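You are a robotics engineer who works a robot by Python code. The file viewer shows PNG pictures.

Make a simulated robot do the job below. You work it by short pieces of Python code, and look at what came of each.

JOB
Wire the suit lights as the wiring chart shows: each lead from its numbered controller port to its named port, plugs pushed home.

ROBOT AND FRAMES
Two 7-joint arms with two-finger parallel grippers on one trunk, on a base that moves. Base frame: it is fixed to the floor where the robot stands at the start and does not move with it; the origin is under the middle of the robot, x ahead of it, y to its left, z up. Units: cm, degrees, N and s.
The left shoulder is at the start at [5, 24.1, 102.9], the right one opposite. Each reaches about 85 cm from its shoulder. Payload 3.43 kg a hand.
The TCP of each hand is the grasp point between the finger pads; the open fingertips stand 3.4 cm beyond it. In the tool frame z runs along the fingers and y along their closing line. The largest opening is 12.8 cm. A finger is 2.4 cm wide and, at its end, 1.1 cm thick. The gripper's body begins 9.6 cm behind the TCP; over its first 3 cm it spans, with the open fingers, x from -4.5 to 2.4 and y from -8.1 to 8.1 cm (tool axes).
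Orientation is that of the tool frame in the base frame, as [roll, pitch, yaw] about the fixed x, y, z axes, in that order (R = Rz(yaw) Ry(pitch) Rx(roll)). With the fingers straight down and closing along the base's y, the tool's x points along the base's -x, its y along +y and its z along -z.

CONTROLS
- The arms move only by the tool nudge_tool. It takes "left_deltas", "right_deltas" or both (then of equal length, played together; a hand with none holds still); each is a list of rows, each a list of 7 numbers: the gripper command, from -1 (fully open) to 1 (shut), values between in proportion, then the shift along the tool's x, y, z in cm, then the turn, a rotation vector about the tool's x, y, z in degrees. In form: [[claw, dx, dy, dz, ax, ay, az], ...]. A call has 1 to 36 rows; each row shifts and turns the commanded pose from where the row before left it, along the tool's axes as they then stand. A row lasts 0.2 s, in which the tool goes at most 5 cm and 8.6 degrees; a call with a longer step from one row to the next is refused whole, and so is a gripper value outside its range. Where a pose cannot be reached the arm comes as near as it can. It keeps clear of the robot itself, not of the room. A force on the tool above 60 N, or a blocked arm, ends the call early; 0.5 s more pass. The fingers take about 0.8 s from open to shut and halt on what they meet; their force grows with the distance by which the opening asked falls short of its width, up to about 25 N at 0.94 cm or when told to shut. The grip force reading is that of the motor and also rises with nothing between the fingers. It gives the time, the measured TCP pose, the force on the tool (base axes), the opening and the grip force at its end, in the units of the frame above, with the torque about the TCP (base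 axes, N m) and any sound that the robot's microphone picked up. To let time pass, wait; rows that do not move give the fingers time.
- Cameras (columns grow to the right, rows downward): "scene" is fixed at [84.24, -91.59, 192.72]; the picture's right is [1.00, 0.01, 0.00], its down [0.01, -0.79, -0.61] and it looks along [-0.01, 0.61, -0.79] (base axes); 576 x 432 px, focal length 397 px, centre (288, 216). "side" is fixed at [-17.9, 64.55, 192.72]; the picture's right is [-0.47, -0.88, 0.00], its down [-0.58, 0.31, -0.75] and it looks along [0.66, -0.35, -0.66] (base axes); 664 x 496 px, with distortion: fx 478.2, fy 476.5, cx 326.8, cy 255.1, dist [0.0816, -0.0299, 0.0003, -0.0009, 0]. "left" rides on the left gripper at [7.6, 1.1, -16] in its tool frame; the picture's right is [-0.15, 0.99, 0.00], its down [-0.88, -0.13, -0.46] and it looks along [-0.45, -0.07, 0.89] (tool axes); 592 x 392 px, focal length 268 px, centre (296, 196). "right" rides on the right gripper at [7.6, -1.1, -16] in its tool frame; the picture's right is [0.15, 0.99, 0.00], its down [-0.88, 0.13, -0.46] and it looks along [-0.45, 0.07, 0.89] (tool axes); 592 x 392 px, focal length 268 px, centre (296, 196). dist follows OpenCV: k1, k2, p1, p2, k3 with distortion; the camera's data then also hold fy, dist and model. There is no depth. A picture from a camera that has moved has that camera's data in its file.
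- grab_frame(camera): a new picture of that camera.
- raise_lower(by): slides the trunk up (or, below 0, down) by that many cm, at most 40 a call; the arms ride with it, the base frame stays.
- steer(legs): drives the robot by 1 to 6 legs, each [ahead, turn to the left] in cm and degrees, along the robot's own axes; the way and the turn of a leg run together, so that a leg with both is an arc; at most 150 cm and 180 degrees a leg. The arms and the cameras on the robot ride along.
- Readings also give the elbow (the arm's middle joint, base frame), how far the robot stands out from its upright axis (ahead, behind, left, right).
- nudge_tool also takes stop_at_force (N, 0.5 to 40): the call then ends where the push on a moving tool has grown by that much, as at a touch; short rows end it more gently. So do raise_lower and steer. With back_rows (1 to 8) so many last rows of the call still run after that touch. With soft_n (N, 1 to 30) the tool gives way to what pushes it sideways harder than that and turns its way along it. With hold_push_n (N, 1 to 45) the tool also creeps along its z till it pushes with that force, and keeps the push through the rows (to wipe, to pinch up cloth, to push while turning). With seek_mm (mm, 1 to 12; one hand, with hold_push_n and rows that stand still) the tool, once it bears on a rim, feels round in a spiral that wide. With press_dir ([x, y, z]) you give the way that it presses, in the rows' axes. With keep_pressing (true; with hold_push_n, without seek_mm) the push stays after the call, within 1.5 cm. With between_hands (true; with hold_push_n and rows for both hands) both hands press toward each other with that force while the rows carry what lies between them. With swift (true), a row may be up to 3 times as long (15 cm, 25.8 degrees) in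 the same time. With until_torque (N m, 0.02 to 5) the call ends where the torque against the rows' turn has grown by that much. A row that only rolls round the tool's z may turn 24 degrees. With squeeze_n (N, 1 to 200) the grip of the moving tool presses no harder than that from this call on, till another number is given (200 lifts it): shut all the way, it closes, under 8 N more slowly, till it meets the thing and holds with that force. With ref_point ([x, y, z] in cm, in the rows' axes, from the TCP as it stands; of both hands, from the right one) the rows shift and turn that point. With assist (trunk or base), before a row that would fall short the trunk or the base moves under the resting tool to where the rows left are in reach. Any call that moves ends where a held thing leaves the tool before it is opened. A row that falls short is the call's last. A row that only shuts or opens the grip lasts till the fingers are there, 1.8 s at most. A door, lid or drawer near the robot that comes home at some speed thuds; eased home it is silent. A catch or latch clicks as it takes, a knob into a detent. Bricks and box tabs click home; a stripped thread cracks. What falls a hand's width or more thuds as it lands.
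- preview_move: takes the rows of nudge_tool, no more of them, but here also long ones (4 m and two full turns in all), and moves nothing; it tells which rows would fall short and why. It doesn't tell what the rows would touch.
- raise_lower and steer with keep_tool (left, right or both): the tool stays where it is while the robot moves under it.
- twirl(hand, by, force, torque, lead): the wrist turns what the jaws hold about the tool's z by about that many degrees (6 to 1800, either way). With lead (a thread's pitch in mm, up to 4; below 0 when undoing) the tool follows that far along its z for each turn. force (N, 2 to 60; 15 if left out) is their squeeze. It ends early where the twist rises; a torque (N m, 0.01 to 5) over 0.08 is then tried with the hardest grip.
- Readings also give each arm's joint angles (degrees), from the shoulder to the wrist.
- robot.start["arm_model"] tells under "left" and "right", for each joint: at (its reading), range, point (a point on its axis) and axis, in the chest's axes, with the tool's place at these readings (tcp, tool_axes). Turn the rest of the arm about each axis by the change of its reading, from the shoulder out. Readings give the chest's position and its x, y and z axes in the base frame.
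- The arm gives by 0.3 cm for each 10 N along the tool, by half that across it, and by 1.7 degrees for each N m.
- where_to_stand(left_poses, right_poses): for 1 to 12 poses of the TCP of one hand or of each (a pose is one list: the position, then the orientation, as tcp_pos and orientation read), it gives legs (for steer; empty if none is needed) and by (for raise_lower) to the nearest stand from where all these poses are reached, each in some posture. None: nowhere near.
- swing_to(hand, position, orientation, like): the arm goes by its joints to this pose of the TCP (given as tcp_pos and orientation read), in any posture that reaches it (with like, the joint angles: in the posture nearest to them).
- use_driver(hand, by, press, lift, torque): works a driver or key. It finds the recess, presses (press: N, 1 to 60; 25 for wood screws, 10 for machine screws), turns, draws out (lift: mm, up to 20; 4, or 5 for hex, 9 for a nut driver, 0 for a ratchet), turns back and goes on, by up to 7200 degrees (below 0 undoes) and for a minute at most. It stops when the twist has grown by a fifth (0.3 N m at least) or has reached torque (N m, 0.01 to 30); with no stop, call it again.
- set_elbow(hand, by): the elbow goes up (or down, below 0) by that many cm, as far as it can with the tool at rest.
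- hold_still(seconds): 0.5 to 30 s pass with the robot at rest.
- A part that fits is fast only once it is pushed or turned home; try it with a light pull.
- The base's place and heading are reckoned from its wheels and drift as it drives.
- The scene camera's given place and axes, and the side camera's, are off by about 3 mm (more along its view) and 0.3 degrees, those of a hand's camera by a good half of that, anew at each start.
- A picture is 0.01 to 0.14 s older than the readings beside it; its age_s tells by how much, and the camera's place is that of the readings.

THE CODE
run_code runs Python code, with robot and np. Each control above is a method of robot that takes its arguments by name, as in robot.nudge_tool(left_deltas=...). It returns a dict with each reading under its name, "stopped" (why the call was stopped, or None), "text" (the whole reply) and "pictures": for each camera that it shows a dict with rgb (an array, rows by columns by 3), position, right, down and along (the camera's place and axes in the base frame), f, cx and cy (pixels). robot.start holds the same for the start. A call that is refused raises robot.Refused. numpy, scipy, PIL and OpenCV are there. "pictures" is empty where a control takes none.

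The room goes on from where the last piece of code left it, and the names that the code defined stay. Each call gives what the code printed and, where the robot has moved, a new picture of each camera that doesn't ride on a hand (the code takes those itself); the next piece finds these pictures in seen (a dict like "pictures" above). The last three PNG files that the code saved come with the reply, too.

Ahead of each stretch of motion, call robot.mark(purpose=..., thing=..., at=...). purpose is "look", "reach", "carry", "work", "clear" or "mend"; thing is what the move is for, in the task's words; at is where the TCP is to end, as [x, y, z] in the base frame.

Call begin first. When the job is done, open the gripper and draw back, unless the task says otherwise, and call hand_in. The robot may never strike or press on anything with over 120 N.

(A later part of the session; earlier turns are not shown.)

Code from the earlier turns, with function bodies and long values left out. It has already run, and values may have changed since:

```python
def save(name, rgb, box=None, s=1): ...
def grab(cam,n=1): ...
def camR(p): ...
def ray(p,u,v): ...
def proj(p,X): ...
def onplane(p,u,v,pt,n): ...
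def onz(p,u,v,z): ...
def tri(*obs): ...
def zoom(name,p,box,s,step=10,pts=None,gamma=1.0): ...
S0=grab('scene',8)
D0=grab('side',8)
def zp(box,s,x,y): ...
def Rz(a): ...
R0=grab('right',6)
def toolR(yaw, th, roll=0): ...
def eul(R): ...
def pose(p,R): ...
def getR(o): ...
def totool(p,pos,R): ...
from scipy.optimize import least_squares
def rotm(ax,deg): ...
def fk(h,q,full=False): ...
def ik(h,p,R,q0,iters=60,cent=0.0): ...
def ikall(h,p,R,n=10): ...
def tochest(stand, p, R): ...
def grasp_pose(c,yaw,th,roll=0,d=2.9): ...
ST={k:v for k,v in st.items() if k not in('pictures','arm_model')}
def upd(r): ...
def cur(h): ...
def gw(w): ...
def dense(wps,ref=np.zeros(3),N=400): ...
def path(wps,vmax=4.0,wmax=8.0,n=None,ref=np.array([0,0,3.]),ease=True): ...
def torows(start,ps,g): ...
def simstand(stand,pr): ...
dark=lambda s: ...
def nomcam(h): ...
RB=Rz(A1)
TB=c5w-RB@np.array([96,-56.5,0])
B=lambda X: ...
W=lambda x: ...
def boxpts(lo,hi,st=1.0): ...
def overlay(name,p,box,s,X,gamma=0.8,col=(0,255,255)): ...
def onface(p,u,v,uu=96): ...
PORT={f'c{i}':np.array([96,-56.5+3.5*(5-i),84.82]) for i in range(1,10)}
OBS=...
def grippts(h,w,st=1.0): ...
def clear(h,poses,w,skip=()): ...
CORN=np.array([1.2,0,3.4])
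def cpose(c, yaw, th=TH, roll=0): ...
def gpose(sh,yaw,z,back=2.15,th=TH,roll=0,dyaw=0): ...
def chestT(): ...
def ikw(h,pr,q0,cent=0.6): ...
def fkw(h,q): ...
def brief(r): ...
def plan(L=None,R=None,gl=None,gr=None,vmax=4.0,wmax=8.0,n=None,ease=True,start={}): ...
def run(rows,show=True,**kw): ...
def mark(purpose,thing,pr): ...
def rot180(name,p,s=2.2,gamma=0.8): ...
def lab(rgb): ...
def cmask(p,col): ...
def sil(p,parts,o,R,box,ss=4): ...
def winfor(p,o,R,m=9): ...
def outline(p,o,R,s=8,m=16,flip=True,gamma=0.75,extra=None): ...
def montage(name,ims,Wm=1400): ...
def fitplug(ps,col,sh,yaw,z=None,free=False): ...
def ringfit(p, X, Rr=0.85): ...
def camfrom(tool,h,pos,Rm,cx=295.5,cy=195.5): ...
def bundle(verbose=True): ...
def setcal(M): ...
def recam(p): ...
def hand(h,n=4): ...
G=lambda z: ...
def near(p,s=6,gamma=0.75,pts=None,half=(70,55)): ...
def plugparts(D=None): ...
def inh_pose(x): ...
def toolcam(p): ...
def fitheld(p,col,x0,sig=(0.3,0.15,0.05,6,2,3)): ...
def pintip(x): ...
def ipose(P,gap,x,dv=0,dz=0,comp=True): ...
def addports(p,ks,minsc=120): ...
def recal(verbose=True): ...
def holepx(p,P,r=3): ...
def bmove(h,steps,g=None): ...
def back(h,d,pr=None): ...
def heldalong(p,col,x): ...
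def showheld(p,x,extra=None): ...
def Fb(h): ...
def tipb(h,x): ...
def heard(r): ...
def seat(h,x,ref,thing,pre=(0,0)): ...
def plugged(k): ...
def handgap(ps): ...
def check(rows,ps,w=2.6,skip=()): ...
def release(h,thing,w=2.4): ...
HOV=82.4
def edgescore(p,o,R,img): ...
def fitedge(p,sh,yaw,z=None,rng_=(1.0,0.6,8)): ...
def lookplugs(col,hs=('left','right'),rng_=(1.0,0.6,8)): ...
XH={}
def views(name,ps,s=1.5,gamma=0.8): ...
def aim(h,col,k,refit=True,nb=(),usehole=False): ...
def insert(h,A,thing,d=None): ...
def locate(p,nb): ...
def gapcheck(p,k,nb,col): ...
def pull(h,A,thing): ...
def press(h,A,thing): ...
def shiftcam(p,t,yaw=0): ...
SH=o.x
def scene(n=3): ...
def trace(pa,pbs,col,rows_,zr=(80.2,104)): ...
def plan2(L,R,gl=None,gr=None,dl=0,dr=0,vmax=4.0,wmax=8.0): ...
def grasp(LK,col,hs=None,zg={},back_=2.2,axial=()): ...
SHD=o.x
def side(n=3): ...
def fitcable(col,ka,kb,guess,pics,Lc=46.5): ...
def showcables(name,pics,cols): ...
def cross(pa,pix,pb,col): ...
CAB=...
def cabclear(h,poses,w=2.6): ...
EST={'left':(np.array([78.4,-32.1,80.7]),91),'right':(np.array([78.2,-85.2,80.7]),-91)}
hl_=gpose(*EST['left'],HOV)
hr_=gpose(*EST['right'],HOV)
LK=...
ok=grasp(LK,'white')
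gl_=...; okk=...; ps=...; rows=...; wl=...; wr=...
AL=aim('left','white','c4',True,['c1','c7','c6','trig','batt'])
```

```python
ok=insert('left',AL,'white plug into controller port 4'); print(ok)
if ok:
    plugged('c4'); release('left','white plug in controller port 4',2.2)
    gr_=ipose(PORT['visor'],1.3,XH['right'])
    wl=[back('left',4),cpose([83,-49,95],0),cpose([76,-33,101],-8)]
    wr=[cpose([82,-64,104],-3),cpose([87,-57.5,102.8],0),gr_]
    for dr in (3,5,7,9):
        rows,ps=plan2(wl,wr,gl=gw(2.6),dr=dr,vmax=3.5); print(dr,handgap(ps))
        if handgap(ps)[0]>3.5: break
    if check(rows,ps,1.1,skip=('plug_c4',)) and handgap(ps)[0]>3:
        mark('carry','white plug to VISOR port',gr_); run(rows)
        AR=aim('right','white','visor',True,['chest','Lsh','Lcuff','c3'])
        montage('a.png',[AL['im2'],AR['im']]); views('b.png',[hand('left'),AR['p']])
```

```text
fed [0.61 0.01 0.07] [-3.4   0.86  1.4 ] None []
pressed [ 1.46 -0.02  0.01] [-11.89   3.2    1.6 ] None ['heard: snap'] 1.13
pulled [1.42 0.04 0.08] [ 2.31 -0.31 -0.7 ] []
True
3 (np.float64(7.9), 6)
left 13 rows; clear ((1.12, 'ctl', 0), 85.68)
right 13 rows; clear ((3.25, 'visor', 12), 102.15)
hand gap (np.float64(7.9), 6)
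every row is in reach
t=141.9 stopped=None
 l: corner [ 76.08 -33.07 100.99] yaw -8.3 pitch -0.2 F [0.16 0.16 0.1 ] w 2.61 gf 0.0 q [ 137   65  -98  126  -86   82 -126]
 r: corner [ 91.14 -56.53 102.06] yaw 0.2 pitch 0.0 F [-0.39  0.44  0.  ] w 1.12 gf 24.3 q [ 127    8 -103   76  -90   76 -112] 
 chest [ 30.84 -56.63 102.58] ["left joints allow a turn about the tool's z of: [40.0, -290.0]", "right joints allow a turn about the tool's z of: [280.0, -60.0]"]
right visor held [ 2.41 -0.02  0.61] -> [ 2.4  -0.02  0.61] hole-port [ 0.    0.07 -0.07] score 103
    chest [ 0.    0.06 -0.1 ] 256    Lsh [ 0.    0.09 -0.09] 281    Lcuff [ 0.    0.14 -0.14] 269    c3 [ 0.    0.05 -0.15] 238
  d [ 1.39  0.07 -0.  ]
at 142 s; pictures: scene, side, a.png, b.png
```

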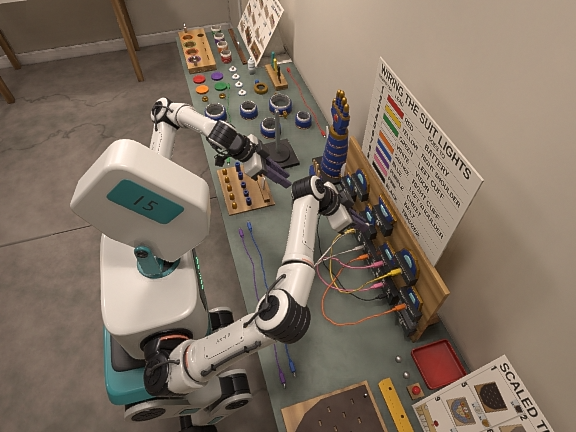

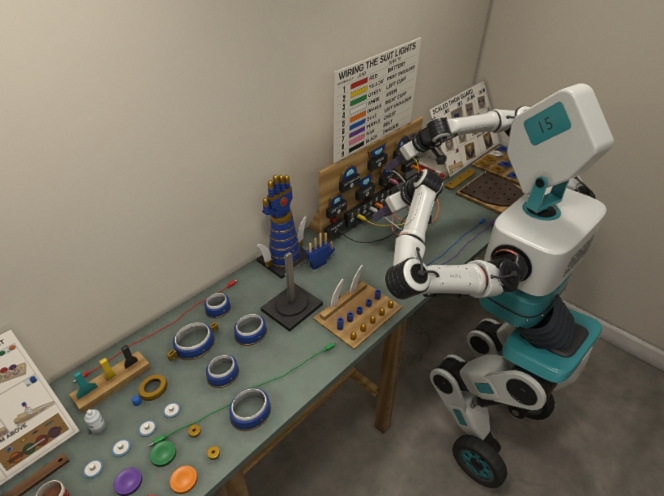

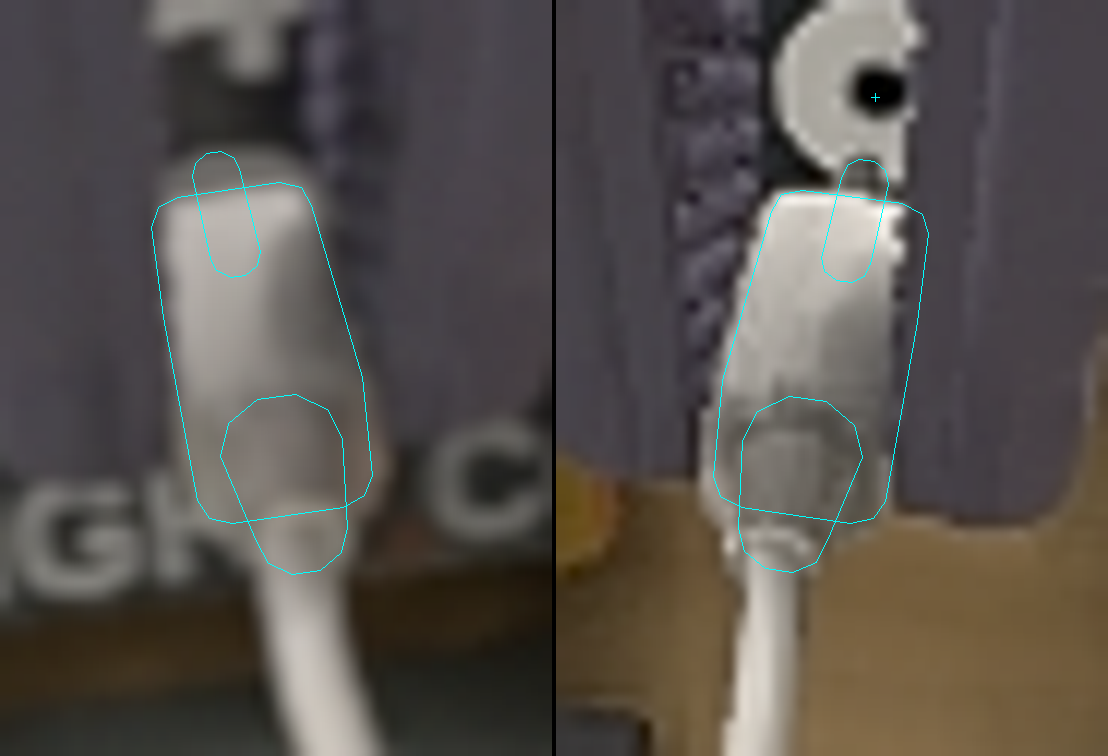

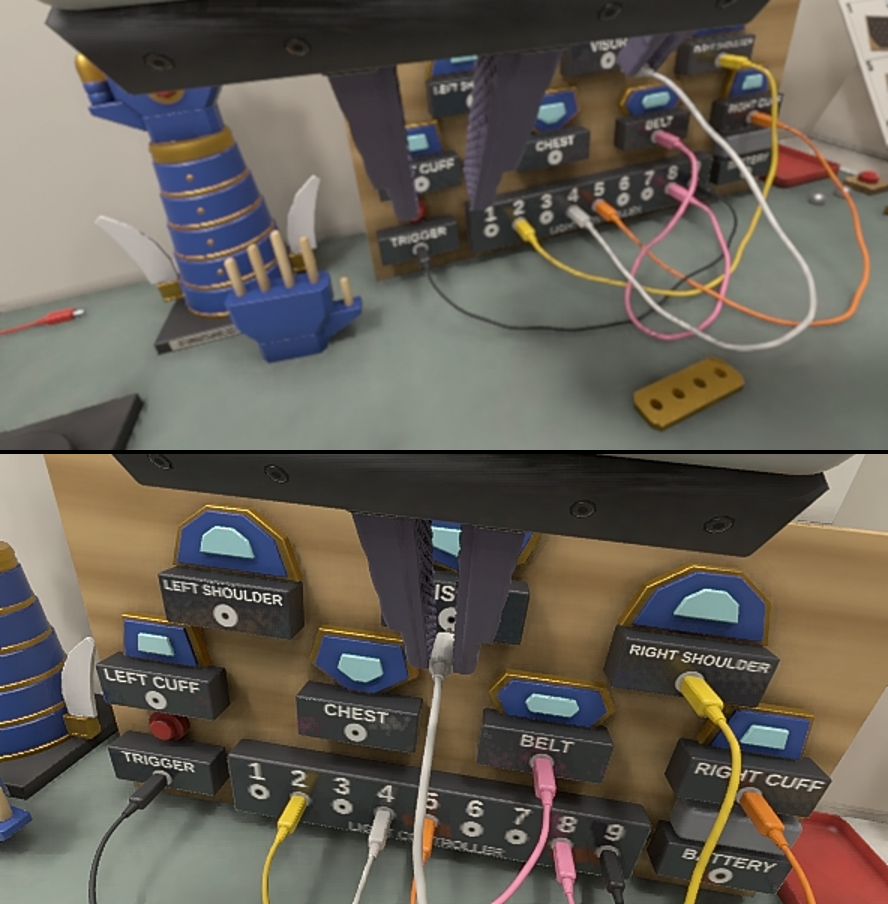

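```python
ok=insert('right',AR,'white plug into VISOR port',AR['d']+[0,-0.03,0.05]); print(ok)
if ok: plugged('visor'); release('right','white plug in VISOR port')
Sx=shiftcam(S0,SH[:3],SH[3]); Dx=shiftcam(D0,SHD[:3],SHD[3])
bs=(190,40);bd=(40,230)
pp={'grR':((268,838),(1014,408)),'grL':((268,322),(417,734)),'reR':((930,652),(671,186)),'reL':((687,208),(158,506)),'post':((608,492),(870,85)),
'ringS':((795,525),(618,243)),'ringF':((178,482),(735,608)),'ringB':((633,425),(537,368)),'ringM':((563,586),(735,330)),'ringN':((410,462),(638,476)),'blade1':((470,838),(1058,172)),'blade2':((514,960),(1128,125)),
'gdisc':((215,322),(430,780)),'nut':((227,390),(540,700)),'wd1':((366,365),(460,625)),'toolK':((624,185),(298,410)),'toolT':((580,88),(130,503)),'gold':((497,330),(394,545))}
IT={}
for k,(a,b) in pp.items():
    X,e=tri((Sx,*zp(bs,7,*a)),(Dx,*zp(bd,3.5,*b))); IT[k]=B(X); print(k,B(X),e)
for k,pts in {'ringS':[(577,262),(667,262)],'ringB':[(465,400),(610,385)],'ringF':[(662,640),(807,620)],'rack':[(104,578),(345,425),(388,478),(146,636)],'backedge':[(70,505),(420,300),(735,112)],'front':[(580,925),(1100,470)]}.items():
    print(k,[B(onz(Dx,*zp(bd,3.5,*q),{'rack':82,'backedge':80.2,'front':80.2}.get(k,82.3))) for q in pts])
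Lq=hand('left'); print(fitedge(Lq,[105.5,6],-90))
zoom('a.png',Lq,(540,60,592,120),14,10).rotate(180).save('a.png'); AR['im2'].save('b.png')
```

```text
fed [ 0.48  0.01 -0.04] [-3.14 -1.01 -0.1 ] None []
pressed [1.39 0.05 0.01] [-13.98  -1.8    0.4 ] None ['heard: snap'] 1.12
pulled [1.42 0.05 0.06] [ 3.32 -0.1   0.1 ] []
True
grR [63.56  3.53 80.86] [0.07, 0.07]
grL [73.94 52.41 81.  ] [0.1, 0.1]
reR [105.03   7.21  81.04] [0.07, 0.07]
reL [104.74  56.14  81.49] [0.09, 0.09]
post [ 83.23   0.25 102.64] [0.01, 0.01]
ringS [99.47 16.73 84.59] [0.01, 0.01]
ringF [64.16 32.33 84.27] [0.23, 0.23]
ringB [92.93 29.56 84.31] [0.06, 0.06]
ringM [84.48 15.81 84.22] [0.04, 0.04]
ringN [78.5  30.24 84.13] [0.14, 0.14]
blade1 [ 72.38 -11.17  91.96] [0.14, 0.14]
blade2 [ 72.22 -20.08  91.83] [0.02, 0.02]
gdisc [70.48 53.53 80.94] [0.06, 0.06]
nut [69.72 45.28 81.3 ] [0.1, 0.1]
wd1 [79.21 45.86 80.87] [0.09, 0.09]
toolK [97.34 46.15 90.46] [0.08, 0.08]
toolT [97.87 58.21 90.65] [0.05, 0.05]
gold [88.22 45.77 81.73] [0.0, 0.0]
ringS [array([102.19,  19.57,  82.3 ]), array([96.44, 14.07, 82.3 ])]
ringB [array([95.91, 34.78, 82.3 ]), array([88.65, 25.77, 82.3 ])]
ringF [array([66.79, 36.9 , 82.3 ]), array([60.44, 28.68, 82.3 ])]
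rack [array([100.89,  61.66,  82.  ]), array([100.89,  42.63,  82.  ]), array([93.8 , 42.97, 82.  ]), array([94.05, 61.71, 82.  ])]
backedge [array([110.77,  60.51,  80.2 ]), array([110.18,  30.8 ,  80.2 ]), array([109.81,  -4.18,  80.2 ])]
front [array([55.64, 51.95, 80.2 ]), array([54.71,  2.82, 80.2 ])]
(array([105.39,   6.26,  80.66]), np.float64(-92.94971735817484), np.float64(11.754461394650434))
at 148 s; pictures: scene, side, a.png, b.png
```

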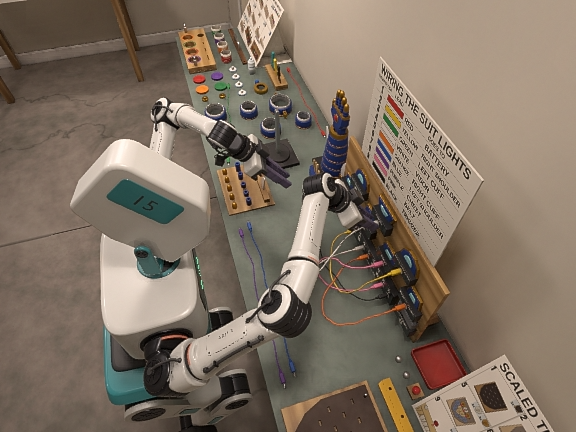

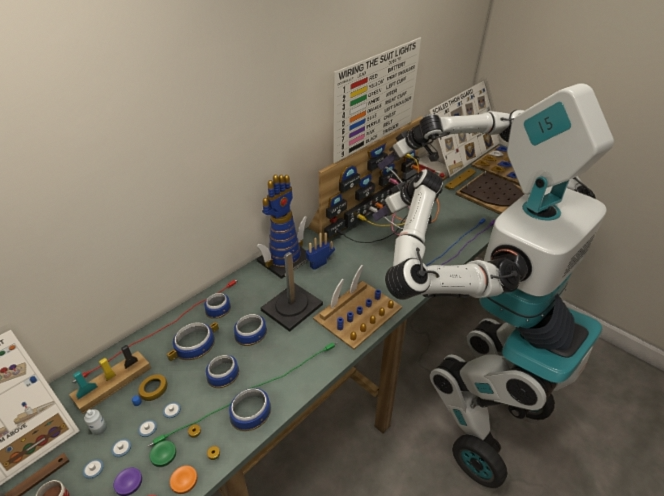

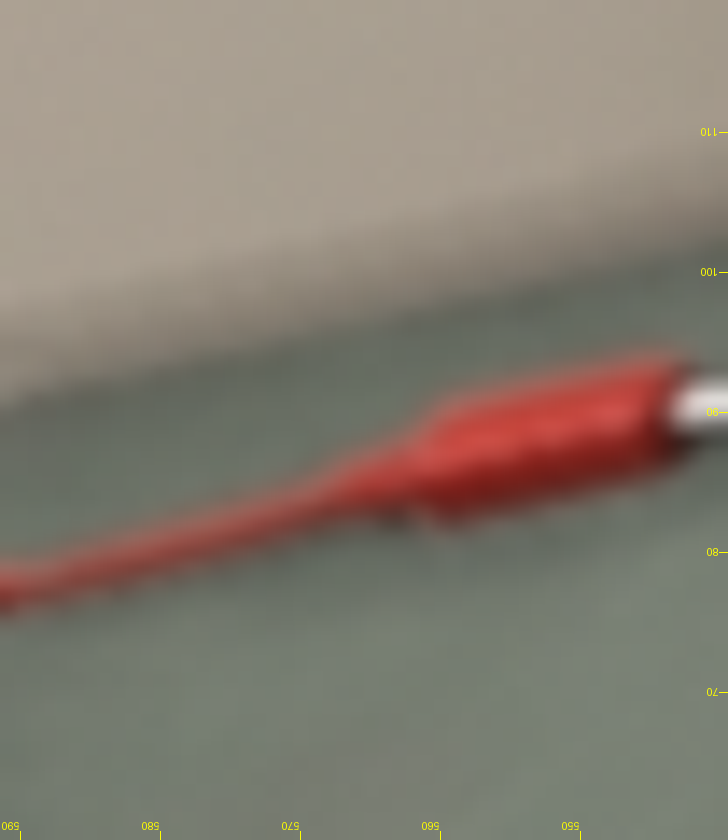

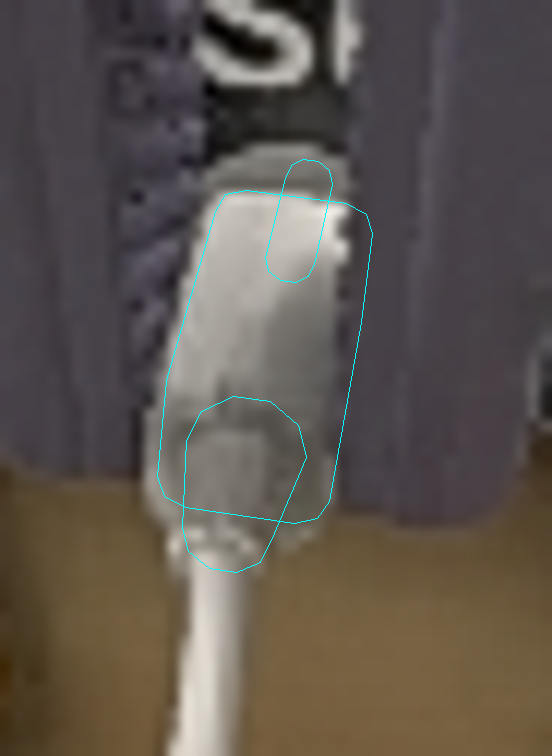

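```python
CYL={'ringS':((99.4,16.8),4.1,84.8),'ringB':((92.6,30),6.2,84.6),'ringM':((84.5,15.8),5,84.5),'ringN':((78.5,30.2),4.8,84.5),'ringF':((63.9,32.6),5.6,84.6)}
OBS.update(wall=([110.3,-200,0],[130,200,250]),rack=([93.8,42.6,80],[101,62,91]),sbase=([77,-7.5,80],[89.5,6.5,83]),gbase=([94,-21,80],[108,-4.5,82]),gblade=([99,-5,80],[103,0.5,91]),tray=([57.8,-23.2,80],[75,1,81.6]),trayitems=([59,-22,80],[69,-0.5,85.5]),easel2=([78,65,80],[110,110,112]))
def cylclear(h,poses,w):
    G=np.vstack(grippts(h,w,0.7)); best=(99,None,None)
    for i,(p,R) in enumerate(poses):
        X=B(G@R.T+p)
        for k,(c,r,z) in CYL.items():
            a=np.linalg.norm(X[:,:2]-c,axis=1)-r; b=X[:,2]-z; d=(np.hypot(np.maximum(a,0),np.maximum(b,0))+np.minimum(np.maximum(a,b),0)).min()
            if d<best[0]: best=(round(float(d),2),k,i)
    return best
for roll,dy in ((9,9),(9,12),(6,12),(9,15)):
    g=gpose([105.2,6.0],-90,80.3,roll=roll,dyaw=dy); print(roll,dy,clear('right',[g],2.4),cylclear('right',[g],2.4))
gg=gpose([63.3,2.3],-102,80.12); print('green',clear('left',[gg],2.4),cylclear('left',[gg],2.4))
def rel(stand,pr): return tochest(stand,B(pr[0]),RB.T@pr[1])
gr=gpose([105.2,6.0],-90,80.3,roll=9,dyaw=12)
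for stand in [(37,v,hd,103) for v in (26,31,36) for hd in (-10,0,8)]:
    q1,e1,m1=ik('right',*rel(stand,gr),[103,14,-110,69,-106,101,-45],80,0.6)
    q2,e2,m2=ik('left',*rel(stand,gg),[99,-2,-102,101,-96,36,-162],80,0.6)
    q3,e3,m3=ik('left',*rel(stand,gg),[76,2,-76,80,85,-60,-18],80,0.6)
    print(stand,'red',np.round(q1).astype(int),round(e1,1),round(m1),'| green',np.round(q2).astype(int),round(e2,1),round(m2),np.round(q3).astype(int),round(e3,1),round(m3))
zoom('a.png',side(4),(420,180,640,496),3.5,20)
```

```text
9 9 ((1.43, 'wall', 0), 79.94) (0.88, 'ringS', 0)
9 12 ((1.76, 'wall', 0), 79.94) (1.02, 'ringS', 0)
6 12 ((1.09, 'wall', 0), 80.06) (1.16, 'ringS', 0)
9 15 ((2.1, 'wall', 0), 79.94) (1.19, 'ringS', 0)
green ((1.13, 'tray', 0), 80.12) (6.33, 'ringF', 0)
(37, 26, -10, 103) red [  89  -23 -106    2 -116   87  -76] 10.3 0 | green [ 102   12 -103  117  -96   37 -162] 0.0 10 [ 77  13 -81 117  73 -62  11] 0.0 27
(37, 26, 0, 103) red [  92  -10 -107   24 -113   93  -65] 0.0 13 | green [  93    3  -95  108  -92   45 -172] 1.1 0 [ 78   3 -83 108  79 -60   2] 0.0 26
(37, 26, 8, 103) red [  98    9 -113   49 -107   96  -52] 0.0 19 | green [  87   -5  -90  102  -90   51 -172] 3.8 0 [ 78  -5 -84 102  83 -59  -5] 0.0 18
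(37, 31, -10, 103) red [  89  -23 -106    2 -116   84  -79] 3.6 0 | green [  98    4 -100  107  -95   40 -164] 0.0 8 [ 78   4 -83 107  74 -60  11] 0.0 27
(37, 31, 0, 103) red [  95    1 -109   38 -111   92  -62] 0.0 23 | green [  91   -6  -94   99  -91   46 -172] 1.4 0 [ 79  -6 -84  99  79 -58   2] 0.0 17
(37, 31, 8, 103) red [  99   18 -113   57 -109   94  -52] 0.0 21 | green [  86  -14  -90   92  -90   51 -172] 4.1 0 [ 80 -14 -85  92  84 -58  -6] 0.0 9
(37, 36, -10, 103) red [  91  -12 -106   20 -115   85  -75] 1.2 11 | green [  95   -5  -97   96  -94   43 -168] 0.0 4 [ 80  -5 -84  96  75 -58   9] 0.0 18
(37, 36, 0, 103) red [  96   10 -110   46 -112   90  -62] 0.0 25 | green [  89  -15  -92   87  -91   48 -172] 2.4 0 [ 81 -15 -85  87  81 -57  -1] 0.0 8
(37, 36, 8, 103) red [ 100   25 -113   62 -112   93  -54] 0.0 22 | green [  85  -23  -89   80  -90   53 -172] 5.2 0 [ 81 -23 -86  80  86 -56  -9] 0.5 0
at 148 s; pictures: a.png
```

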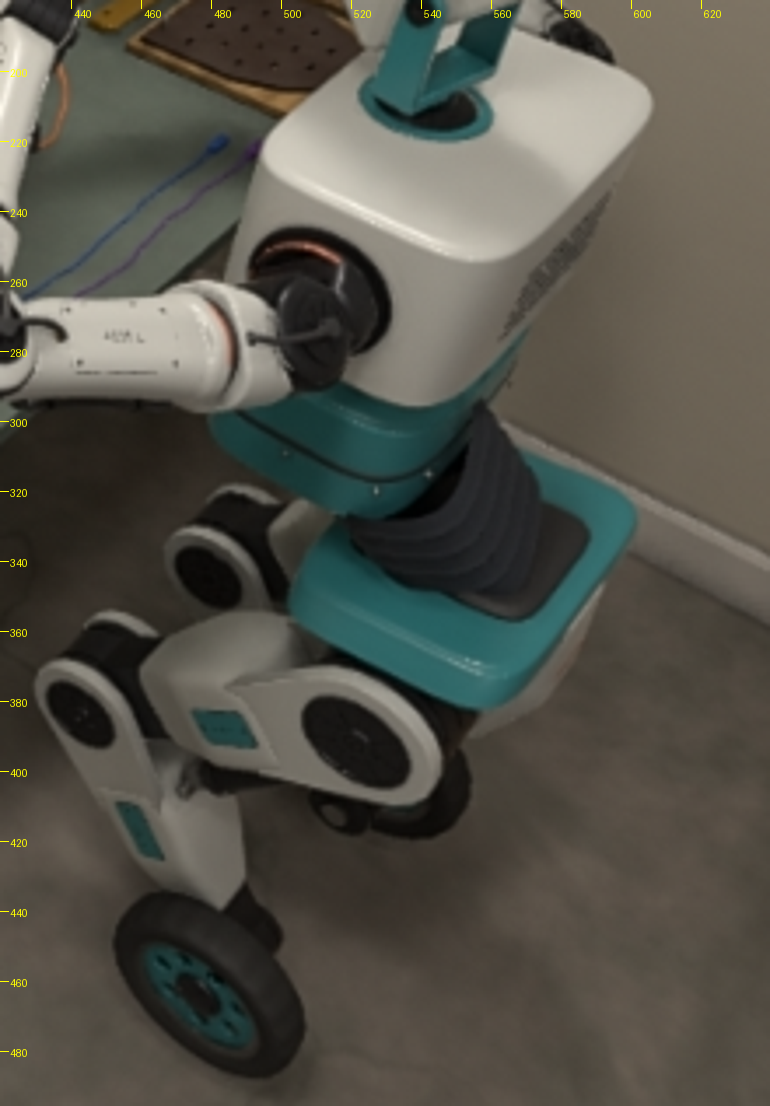

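```python
S6=scene(4); D6=side(4)
c,C=chestT(); c0=np.array([c[0],c[1],0])
def rb(X): return C.T@(X-c0)
def res(x):
    X,Z,yo,yi=x; f=lambda p,y:proj(p,c0+C@np.array([X,y,Z]))[0]
    return np.r_[f(D6,yo)-[442.5,384],f(D6,-yi)-[479,343.5],f(S6,-yo)-[236.5,391],f(S6,yi)-[219,327.5]]
o=least_squares(res,[18,35,20,12]); print('knee',o.x,o.fun)
for y in (8,11,14): print('waist',rb(onplane(D6,479.5,301,c0+C@[0,y,0],C[:,1])),'chest',rb(onplane(D6,484,262,c0+C@[0,y,0],C[:,1])),rb(onplane(S6,209,325,c0+C@[0,-y,0],C[:,1])))
for z in (76,80,84): print(z,rb(onz(S6,211,325,z)),rb(onz(D6,479.5,301,z)))
ims=[zoom(None,S6,(170,270,280,432),6,10,gamma=0.7),zoom(None,R0,(465,125,560,215),7,10,gamma=0.6)]
montage('a.png',ims); 
for uv in [(477,147),(477,138),(483,137),(490,138)]: print(B(onz(shiftcam(R0,SHD[:3],SHD[3]),*uv,0)))
for uv in [(218,490),(243,470),(247,496)]:
    print([B(onplane(Dx,*uv,W([uu,0,0]),RB[:,0])) for uu in (58.5,63)])
```

```text
knee [15.09 30.44 12.94 14.08] [ 3.05 -0.86  2.83  0.35  1.14  1.92  4.62  0.41]
waist [13.32  8.   74.68] chest [15.54  8.   90.94] [13.66 -8.   85.58]
waist [12.26 11.   77.75] chest [14.42 11.   93.58] [ 14.16 -11.    92.15]
waist [11.19 14.   80.81] chest [13.29 14.   96.22] [ 14.67 -14.    98.72]
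76 [13.5 -3.8 76. ] [12.86  9.29 76.  ]
80 [13.79 -5.62 80.  ] [11.47 13.2  80.  ]
84 [14.08 -7.44 84.  ] [10.08 17.12 84.  ]
[63.75 40.02  0.  ]
[59.28 39.44  0.  ]
[59.26 42.12  0.  ]
[60.3 45.4  0. ]
[array([58.5 , 48.07, 70.76]), array([63.  , 46.53, 60.81])]
[array([58.5 , 40.61, 69.43]), array([63.  , 38.47, 59.37])]
[array([58.5 , 41.18, 55.22]), array([63.  , 39.08, 44.  ])]
at 148 s; pictures: a.png
```

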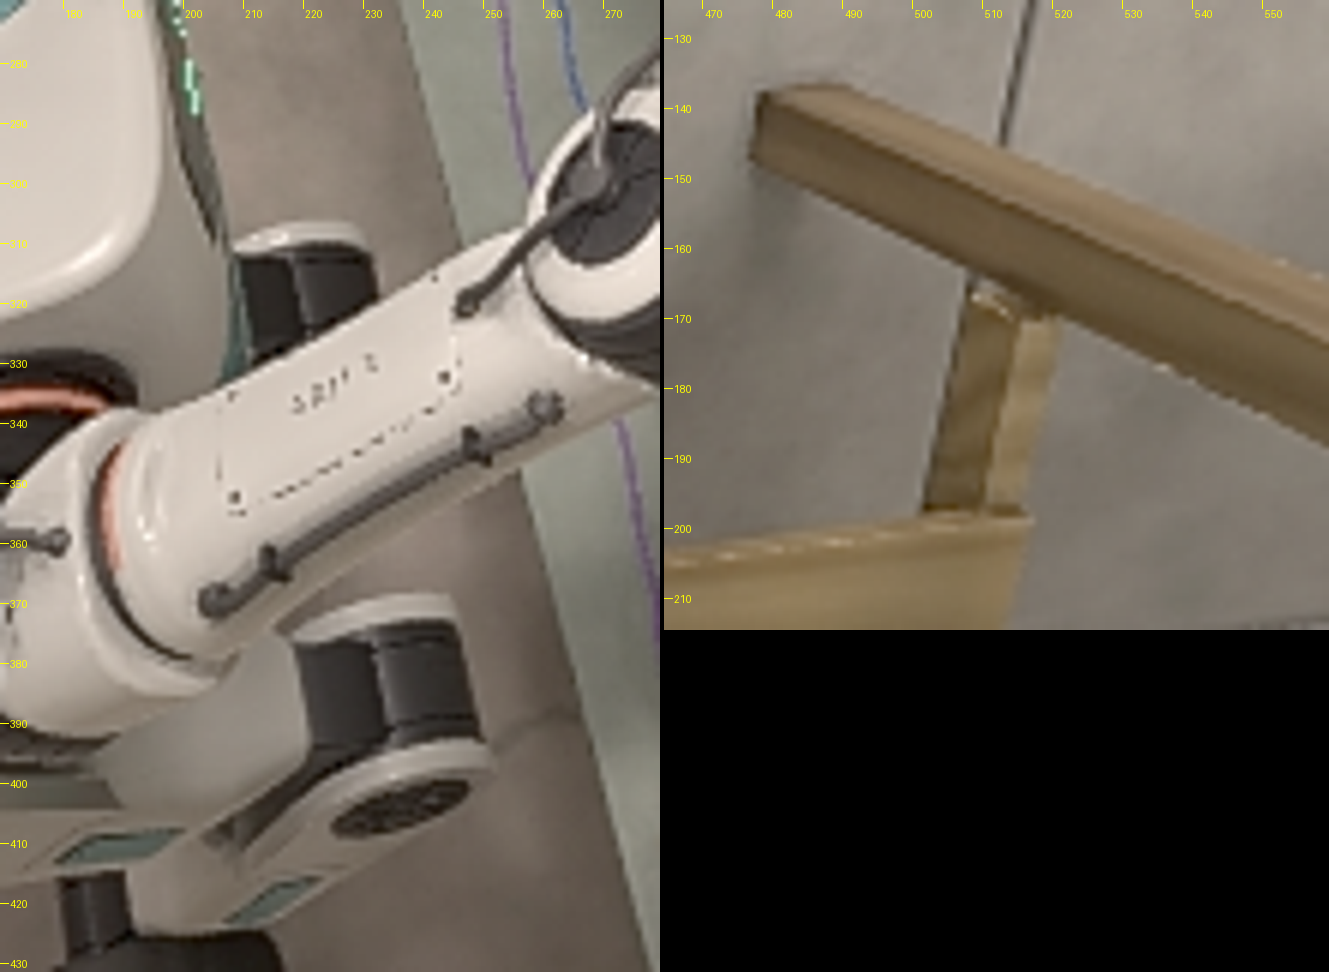

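```python
def res(x):
    X,Z,yo,yi=x; f=lambda p,y:proj(p,c0+C@np.array([X,y,Z]))[0]
    return np.r_[f(D6,yo)-[442.5,384],f(D6,-yi)-[479,343.5],f(S6,-yo)-[236,404]]
o=least_squares(res,[18,35,20,12]); print('knee',o.x,o.fun)
Xk,Zk,yo_,yi_=o.x
print('front',rb(onz(S6,251.5,397,Zk)),rb(onz(S6,245,371,Zk)),rb(onz(S6,232,318,Zk)))
print('edge in scene',[B(onz(S6,*q,80.2)) for q in ((237,271),(277,428))])
for dy in (12,15):
  gr=gpose([105.2,6.0],-90,80.3,roll=9,dyaw=dy)
  for stand in [(u,v,hd,103) for u in (34,35.5) for v,hd in ((31,0),(28,5),(26,9),(33,0))]:
    q1,e1,m1=ik('right',*rel(stand,gr),[103,14,-110,69,-106,101,-45],80,0.6)
    q3,e3,m3=ik('left',*rel(stand,gg),[76,2,-76,80,85,-60,-18],80,0.6)
    print(dy,stand,'red',np.round(q1).astype(int),round(e1,1),round(m1),'| green',np.round(q3).astype(int),round(e3,1),round(m3))
```

```text
knee [14.08 36.82 18.27  7.97] [ 0.03 -0.37  0.4   0.38  0.38  0.15]
front [ 19.89 -17.51  36.82] [19.74 -7.82 36.82] [19.5  14.47 36.82]
edge in scene [array([ 55.73, -47.01,  80.2 ]), array([ 55.33, -94.22,  80.2 ])]
12 (34, 31, 0, 103) red [  89  -15 -106    2 -115   84  -80] 0.9 0 | green [ 79  -6 -83  94  83 -59  -5] 0.0 17
12 (34, 28, 5, 103) red [  92   -2 -107   23 -114   91  -67] 0.0 21 | green [ 78  -5 -83  95  85 -60  -9] 0.0 18
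12 (34, 26, 9, 103) red [  94    5 -109   34 -111   94  -61] 0.0 21 | green [ 78  -6 -83  96  87 -60 -13] 0.0 17
12 (34, 33, 0, 103) red [  90  -10 -106    8 -116   85  -78] 0.2 6 | green [ 79  -9 -83  89  83 -58  -6] 0.0 14
12 (35.5, 31, 0, 103) red [  92   -4 -107   26 -114   90  -68] 0.0 19 | green [ 79  -6 -83  96  81 -59  -2] 0.0 17
12 (35.5, 28, 5, 103) red [  95    3 -110   37 -111   93  -60] 0.0 22 | green [ 79  -5 -83  98  83 -59  -6] 0.0 18
12 (35.5, 26, 9, 103) red [  96    8 -111   44 -109   95  -55] 0.0 20 | green [ 78  -6 -83  98  86 -60  -9] 0.0 17
12 (35.5, 33, 0, 103) red [  93    0 -108   31 -113   90  -67] 0.0 23 | green [ 80  -9 -84  92  82 -58  -3] 0.0 14
15 (34, 31, 0, 103) red [  91   -8 -106   17 -115   86  -75] 0.0 15 | green [ 79  -6 -83  94  83 -59  -5] 0.0 17
15 (34, 28, 5, 103) red [  94    2 -108   33 -113   91  -65] 0.0 24 | green [ 78  -5 -83  95  85 -60  -9] 0.0 18
15 (34, 26, 9, 103) red [  95    8 -110   41 -111   93  -60] 0.0 22 | green [ 78  -6 -83  96  87 -60 -13] 0.0 17
15 (34, 33, 0, 103) red [  92   -2 -107   25 -115   86  -73] 0.0 21 | green [ 79  -9 -83  89  83 -58  -6] 0.0 14
15 (35.5, 31, 0, 103) red [  94    0 -108   34 -113   89  -67] 0.0 23 | green [ 79  -6 -83  96  81 -59  -2] 0.0 17
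15 (35.5, 28, 5, 103) red [  96    6 -110   43 -111   92  -60] 0.0 23 | green [ 79  -5 -83  98  83 -59  -6] 0.0 18
15 (35.5, 26, 9, 103) red [  97   11 -112   49 -109   94  -55] 0.0 21 | green [ 78  -6 -83  98  86 -60  -9] 0.0 17
15 (35.5, 33, 0, 103) red [  95    4 -109   38 -113   89  -66] 0.0 26 | green [ 80  -9 -84  92  82 -58  -3] 0.0 14
at 148 s; pictures: none, as the robot has not moved
```

```python
for stand in [(35,27.5,6,103),(35,30,2,103),(35.5,31,0,103)]:
    gr=gpose([105.2,6.0],-90,80.3,roll=9,dyaw=13); q1,e1,m1=ik('right',*rel(stand,gr),[103,14,-110,69,-106,101,-45],80,0.6); print(stand,'red',np.round(q1),round(m1))
    for dy,roll in ((8,0),(12,0),(16,0),(20,0),(10,8),(10,-8)):
        g=gpose([63.3,2.3],-102,80.12,dyaw=dy,roll=roll)
        q2,e2,m2=ik('left',*rel(stand,g),[99,-2,-102,101,-96,36,-162],80,0.6); print('   ',dy,roll,np.round(q2).astype(int),round(e2,1),round(m2))
print(B(onz(Dx,*zp(bd,3.5,137,705),80.2)),B(onz(Dx,*zp(bd,3.5,200,695),80.2)))
# what the robot's own planner makes of it, with the stand moved onto the present chest
def asif(stand,pr):
    p,R=rel(stand,pr); c,C=chestT(); return C@p+c,C@R
for stand in [(35,27.5,6,103),(35,30,2,103)]:
    for dy in (6,12,18):
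        w=[asif(stand,cpose([70,25,98],-45)),asif(stand,gpose([63.3,2.3],-102,84,dyaw=dy)),asif(stand,gpose([63.3,2.3],-102,80.12,dyaw=dy))]
        print(stand,dy,robot.preview_move(left_deltas=torows(cur('left'),w,0))['text'])
```

```text
(35, 27.5, 6, 103) red [  95.    4. -110.   38. -111.   93.  -61.] 22
    8 0 [  95   -5  -96  102  -93   43 -170] 0.0 2
    12 0 [ 100   -6 -100  104  -96   39 -161] 0.0 11
    16 0 [ 103   -7 -102  106 -100   37 -150] 0.0 16
    20 0 [ 105   -8 -102  107 -105   37 -141] 0.0 15
    10 8 [ 111  -10 -107  108 -104   30 -149] 0.0 13
    10 -8 [  85   -5  -89   97  -90   52 -172] 0.8 0
(35, 30, 2, 103) red [  93.   -1. -108.   30. -113.   90.  -66.] 22
    8 0 [  96   -6  -98  100  -94   42 -166] 0.0 6
    12 0 [ 101   -7 -100  102  -97   39 -156] 0.0 16
    16 0 [ 103   -8 -102  104 -102   38 -146] 0.0 15
    20 0 [ 104   -9 -102  105 -107   39 -137] 0.0 14
    10 8 [ 110  -10 -106  106 -106   33 -146] 0.0 13
    10 -8 [  87   -5  -91   96  -91   49 -171] 0.0 1
(35.5, 31, 0, 103) red [  93.   -2. -108.   29. -113.   90.  -67.] 21
    8 0 [  98   -6  -99  100  -95   40 -162] 0.0 10
    12 0 [ 102   -7 -101  102  -99   38 -152] 0.0 16
    16 0 [ 104   -8 -102  104 -104   38 -143] 0.0 15
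    20 0 [ 104   -9 -102  105 -109   41 -134] 0.0 14
    10 8 [ 109  -10 -106  106 -108   34 -143] 0.0 13
    10 -8 [  89   -5  -92   96  -91   48 -168] 0.0 4
[90.74 64.43 80.2 ] [88.27 61.13 80.2 ]
(35, 27.5, 6, 103) 6 left hand would fall short: row 2, 3 (row 2: joint 7 at its end (1 is at the shoulder); short by 0.9 cm and 2.0 degrees; another posture of the arm reaches the last pose; with assist the robot looks for a place from which the rows are in reach)
(35, 27.5, 6, 103) 12 every row is in reach
(35, 27.5, 6, 103) 18 every row is in reach
(35, 30, 2, 103) 6 every row is in reach
(35, 30, 2, 103) 12 every row is in reach
(35, 30, 2, 103) 18 every row is in reach
at 148 s; pictures: scene, side
```

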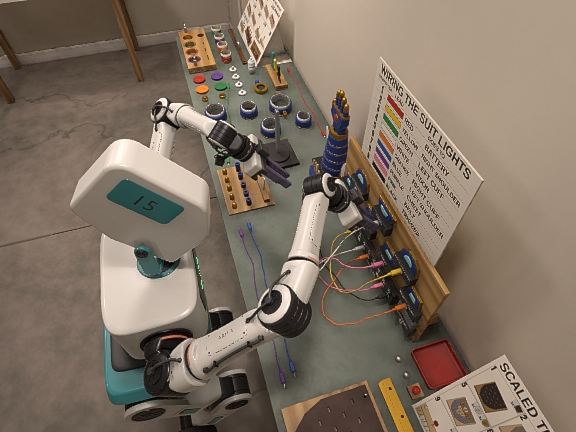

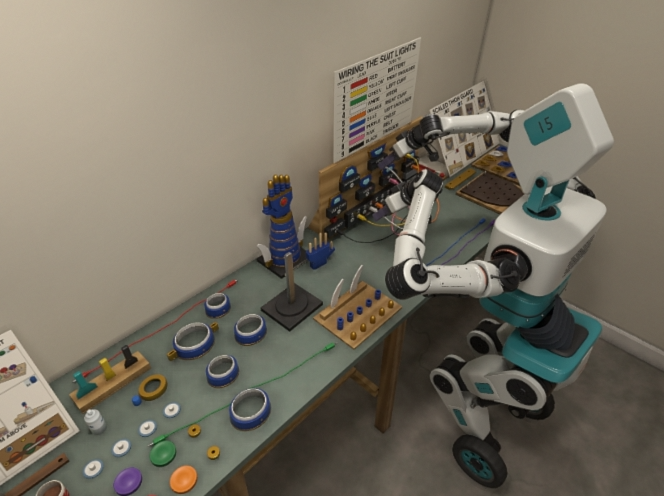

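```python
wr=[back('right',4),cpose([83,-63,108.5],-4),cpose([75,-78,108],-18)]
rows,ps=plan(R=wr,gr=gw(2.4))
def base():
    x,y,hd=ST['robot x, y, heading']; b=B([x,y,0]); return np.array([b[0],b[1],hd-np.degrees(np.arctan2(RB[1,0],RB[0,0]))])
def route(goal,rad,sgn):
    # turn on the spot, straight, then an arc of radius rad (sgn=-1: to the right) that ends at goal
    u,v,hd=base(); gh=np.radians(goal[2]); cen=np.array(goal[:2])+sgn*rad*np.array([-np.sin(gh),np.cos(gh)])
    d=cen-[u,v]; D=np.linalg.norm(d); a=np.degrees(np.arctan2(d[1],d[0])-sgn*np.arcsin(rad/D)); L_=np.sqrt(D*D-rad*rad); t=goal[2]-a
    return [[0.,float(a-hd)],[float(L_),0.],[float(abs(np.radians(t))*rad),float(t)]]
print(base()); legs=route([35.2,29.5,3],9.5,-1); print(legs)
if check(rows,ps,skip=('plug_visor',)):
    mark('clear','white plug in VISOR port',wr[-1]); run(rows)
    legs=route([35.2,29.5,3],9.5,-1)
    robot.mark(purpose='reach',thing='green lead and red lead',at=[float(v) for v in W([79,55,104])])
    r=upd(robot.steer(legs=legs)); brief(r); print(base())
    Lq,Rq=hand('left',6),hand('right',6); views('b.png',[Lq,Rq],2)
```

```text
[ 30.41 -56.61  -0.3 ]
[[0.0, 93.46008789148219], [76.21265354792241, 0.0], [14.949108682141445, -90.16008789148219]]
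right 10 rows; clear ((1.44, 'visor', 0), 103.35)
hand gap (np.float64(15.0), 1)
every row is in reach
t=150.1 stopped=None
 l: corner [ 76.08 -33.   101.07] yaw -8.4 pitch -0.2 F [-0.17  0.47  0.  ] w 2.61 gf 0.1 q [ 136   65  -98  126  -86   82 -126]
 r: corner [ 74.94 -78.02 108.02] yaw -17.8 pitch -0.1 F [-0.63 -0.33 -0.1 ] w 2.4 gf 0.1 q [ 148   43 -101  114  -80   97  -97] 
 chest [ 30.69 -56.53 102.58] ["right joints allow a turn about the tool's z of: [270.0, -70.0]"]
t=166.1 stopped=stopped in leg 3: the robot was blocked (the scanner: something stands in the base's way); the commanded pose is now the measured one
 l: corner [ 72.54  64.61 101.04] yaw 5.2 pitch -0.2 F [-0.02 -0.41  0.5 ] w 2.61 gf 0.1 q [ 136   65  -98  126  -86   82 -126]
 r: corner [ 82.06  20.56 108.04] yaw -4.6 pitch -0.2 F [-0.29  0.09 -0.5 ] w 2.4 gf 0.0 q [ 148   42 -101  114  -80   97  -97] 
 chest [ 34.06  30.96 102.66] ['stops so far: 1', "stopped in leg 3: the robot was blocked (the scanner: something stands in the base's way); the commanded pose is now the measured one"]
[34.45 30.82 13.5 ]
at 166 s; pictures: scene, side, b.png
```

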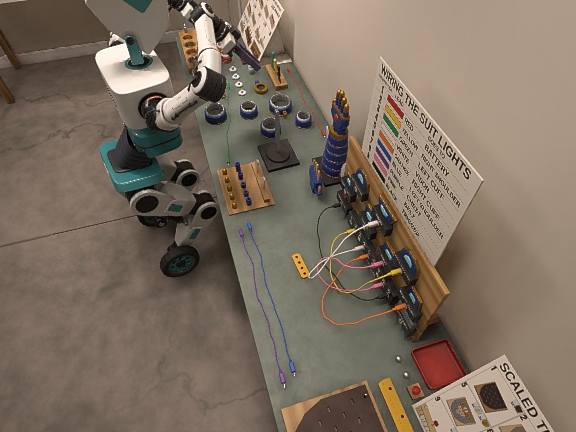

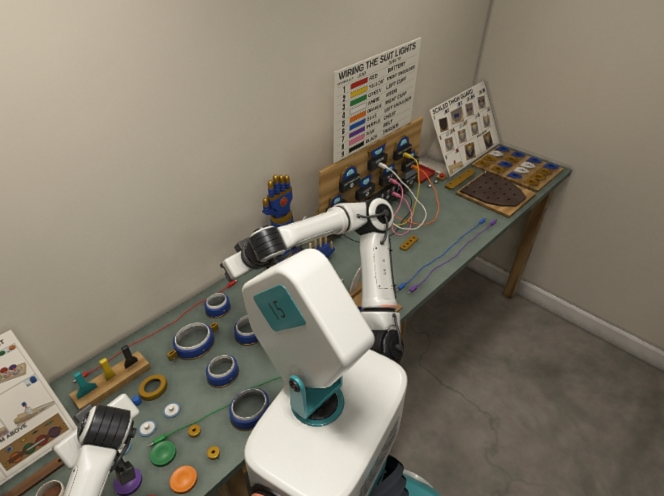

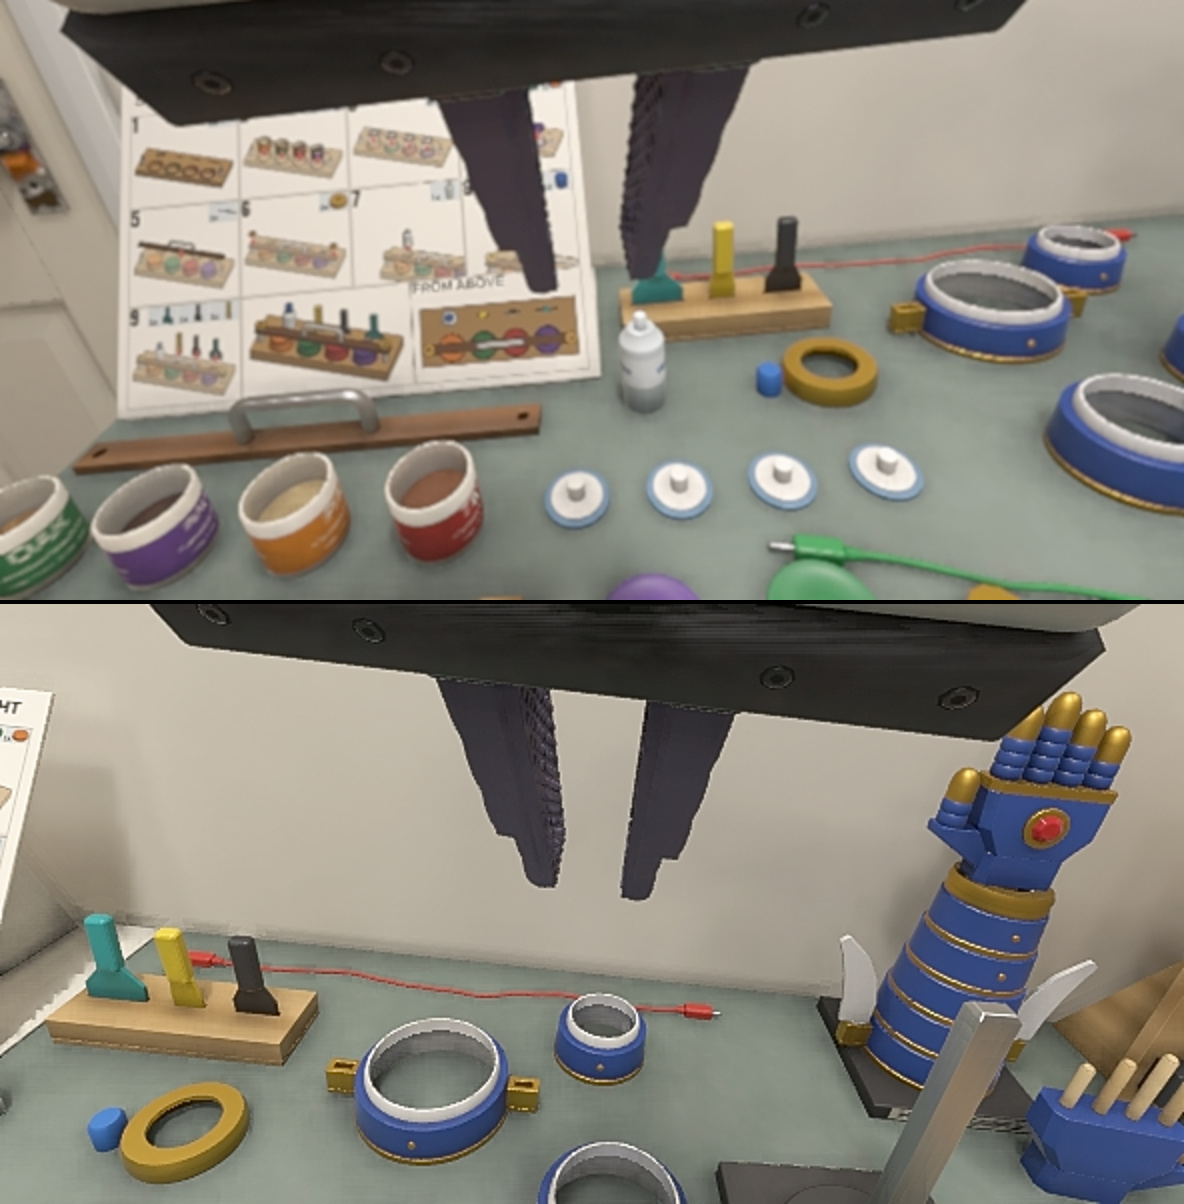

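```python
print(r['text'])
def un(x,y,s=2): return (591.5-x/s, 299.5-y/s)
fe={'toolT':(None,(98,920-604)),'toolK':((787,219),(242,940-604)),'ringS':((1078,240),(603,1015-604)),'ringB':((992,285),(432,1068-604)),'gold':((830,358),(185,1125-604)),'wd1':((886,457),None),'post':(None,(989,1013-604)),'reR':(None,(698,1011-604)),'reL':(None,(203,959-604)),'grL':((820,548),None)}
def reg(fe,pics,IT):
    def res(x):
        Rr=Rz(x[2]); r=[]
        for k,obs in fe.items():
            X=np.array(IT[k]); Y=W(Rr@(X-[90,20,0])+[90+x[0],20+x[1],x[3]])
            for p,o in zip(pics,obs):
                if o is not None: r.append(proj(p,Y)[0]-un(*o))
        return np.r_[np.concatenate(r),x[3]*6]
    o=least_squares(res,np.zeros(4),loss='soft_l1'); print(o.x,np.round(o.fun,1)); return o.x
x=reg(fe,[Lq,Rq],IT)
RB1,TB1=RB.copy(),TB.copy()
def shiftframe(x,cen):
    global RB,TB
    o=W(np.array(cen)+[x[0],x[1],0]); RB=RB@Rz(x[2]); TB=o-RB@np.array(cen,float)
shiftframe(x,[90,20,0]); print('base',base())
print(fitedge(Rq,[105.2,6.0],-90)); s,y,_=fitedge(Rq,[105.2,6.0],-90); outline(Rq,W(s),RB@Rz(y),s=12,m=20).save('a.png')
for dy in (9,13):
    print('red',dy,robot.preview_move(right_deltas=torows(cur('right'),[cpose([100,10,92],-60),gpose([105.2,6.0],-90,80.3,roll=9,dyaw=dy)],0))['text'])
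for dy in (10,15,20,25,30):
    w=[cpose([70,30,96],-35),gpose([63.3,2.3],-102,84,dyaw=dy),gpose([63.3,2.3],-102,80.12,dyaw=dy)]
    print('green',dy,robot.preview_move(left_deltas=torows(cur('left'),w,0))['text'])
```

```text
time_s: 166.1
left_tcp_pos: [49.29, 83.53, 104.42]
left_orientation: [-179.6, 39.8, -157.1]
left_contact_force: [0.1, -0.4, 0.5]
left_moment: [-0.01, -0.01, 0.0]
left_grip_width: 2.61
left_grasp_force: 0.1
left_joint angles: [136.3, 64.8, -97.8, 126.0, -86.0, 82.2, -125.5]
left_elbow: [10.94, 92.51, 113.43]
right_tcp_pos: [71.48, 44.54, 111.42]
right_orientation: [-179.9, 39.8, -167.1]
right_contact_force: [-0.3, 0.0, -0.5]
right_moment: [0.01, -0.02, -0.04]
right_grip_width: 2.4
right_grasp_force: 0.0
right_joint angles: [148.0, 42.4, -101.2, 113.6, -80.0, 96.9, -96.9]
right_elbow: [61.5, 12.41, 122.8]
trunk travel left (down, up): [-19.8, 20.3]
robot x, y, heading: [24.21, 40.36, 30.9]
stands out: [47.4, 28.0, 57.6, 49.9]
chest position: [23.79, 40.38, 102.66]
chest axes: [[0.8588, 0.5123, 0.0], [-0.5123, 0.8588, 0.0], [0.0, 0.0, 1.0]]
stops so far: 1
stopped in leg 3: the robot was blocked (the scanner: something stands in the base's way); the commanded pose is now the measured one
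[ 1.14  0.95 -0.14 -0.15] [ 0.9  1.2 -1.1 -0.5 -0.3  0.4 -1.4  1.  -0.   0.5 -1.8 -1.5 -1.3  2.6  0.5 -3.1 -0.1  2.1  0.3 -4.1  0.1 -0.   1.5  0.6 -0.4  0.9  0.5 -1.2 -0.9]
base [33.28 29.73 13.64]
(array([105.11,   5.57,  80.68]), np.float64(-88.26737608737932), np.float64(13.757132868682003))
red 9 every row is in reach
red 13 every row is in reach
green 10 left hand would fall short: row 2, 3 (row 2: joint 7 at its end (1 is at the shoulder); short by 2.5 cm and 5.0 degrees; another posture of the arm reaches the last pose; with assist the robot looks for a place from which the rows are in reach)
green 15 every row is in reach
green 20 every row is in reach
green 25 every row is in reach
green 30 left hand would fall short: row 2, 3 (row 2: the arm would meet the robot's body; short by 2.1 cm and 3.0 degrees; no clear posture reaches the last pose from here; it does with the base -10.0 cm ahead and 0.0 to the left; it does with the tool turned by [-7.0, 9.0, -10.0] degrees about the base axes; with assist the robot looks for a place from which the rows are in reach)
at 166 s; pictures: scene, side, a.png
```

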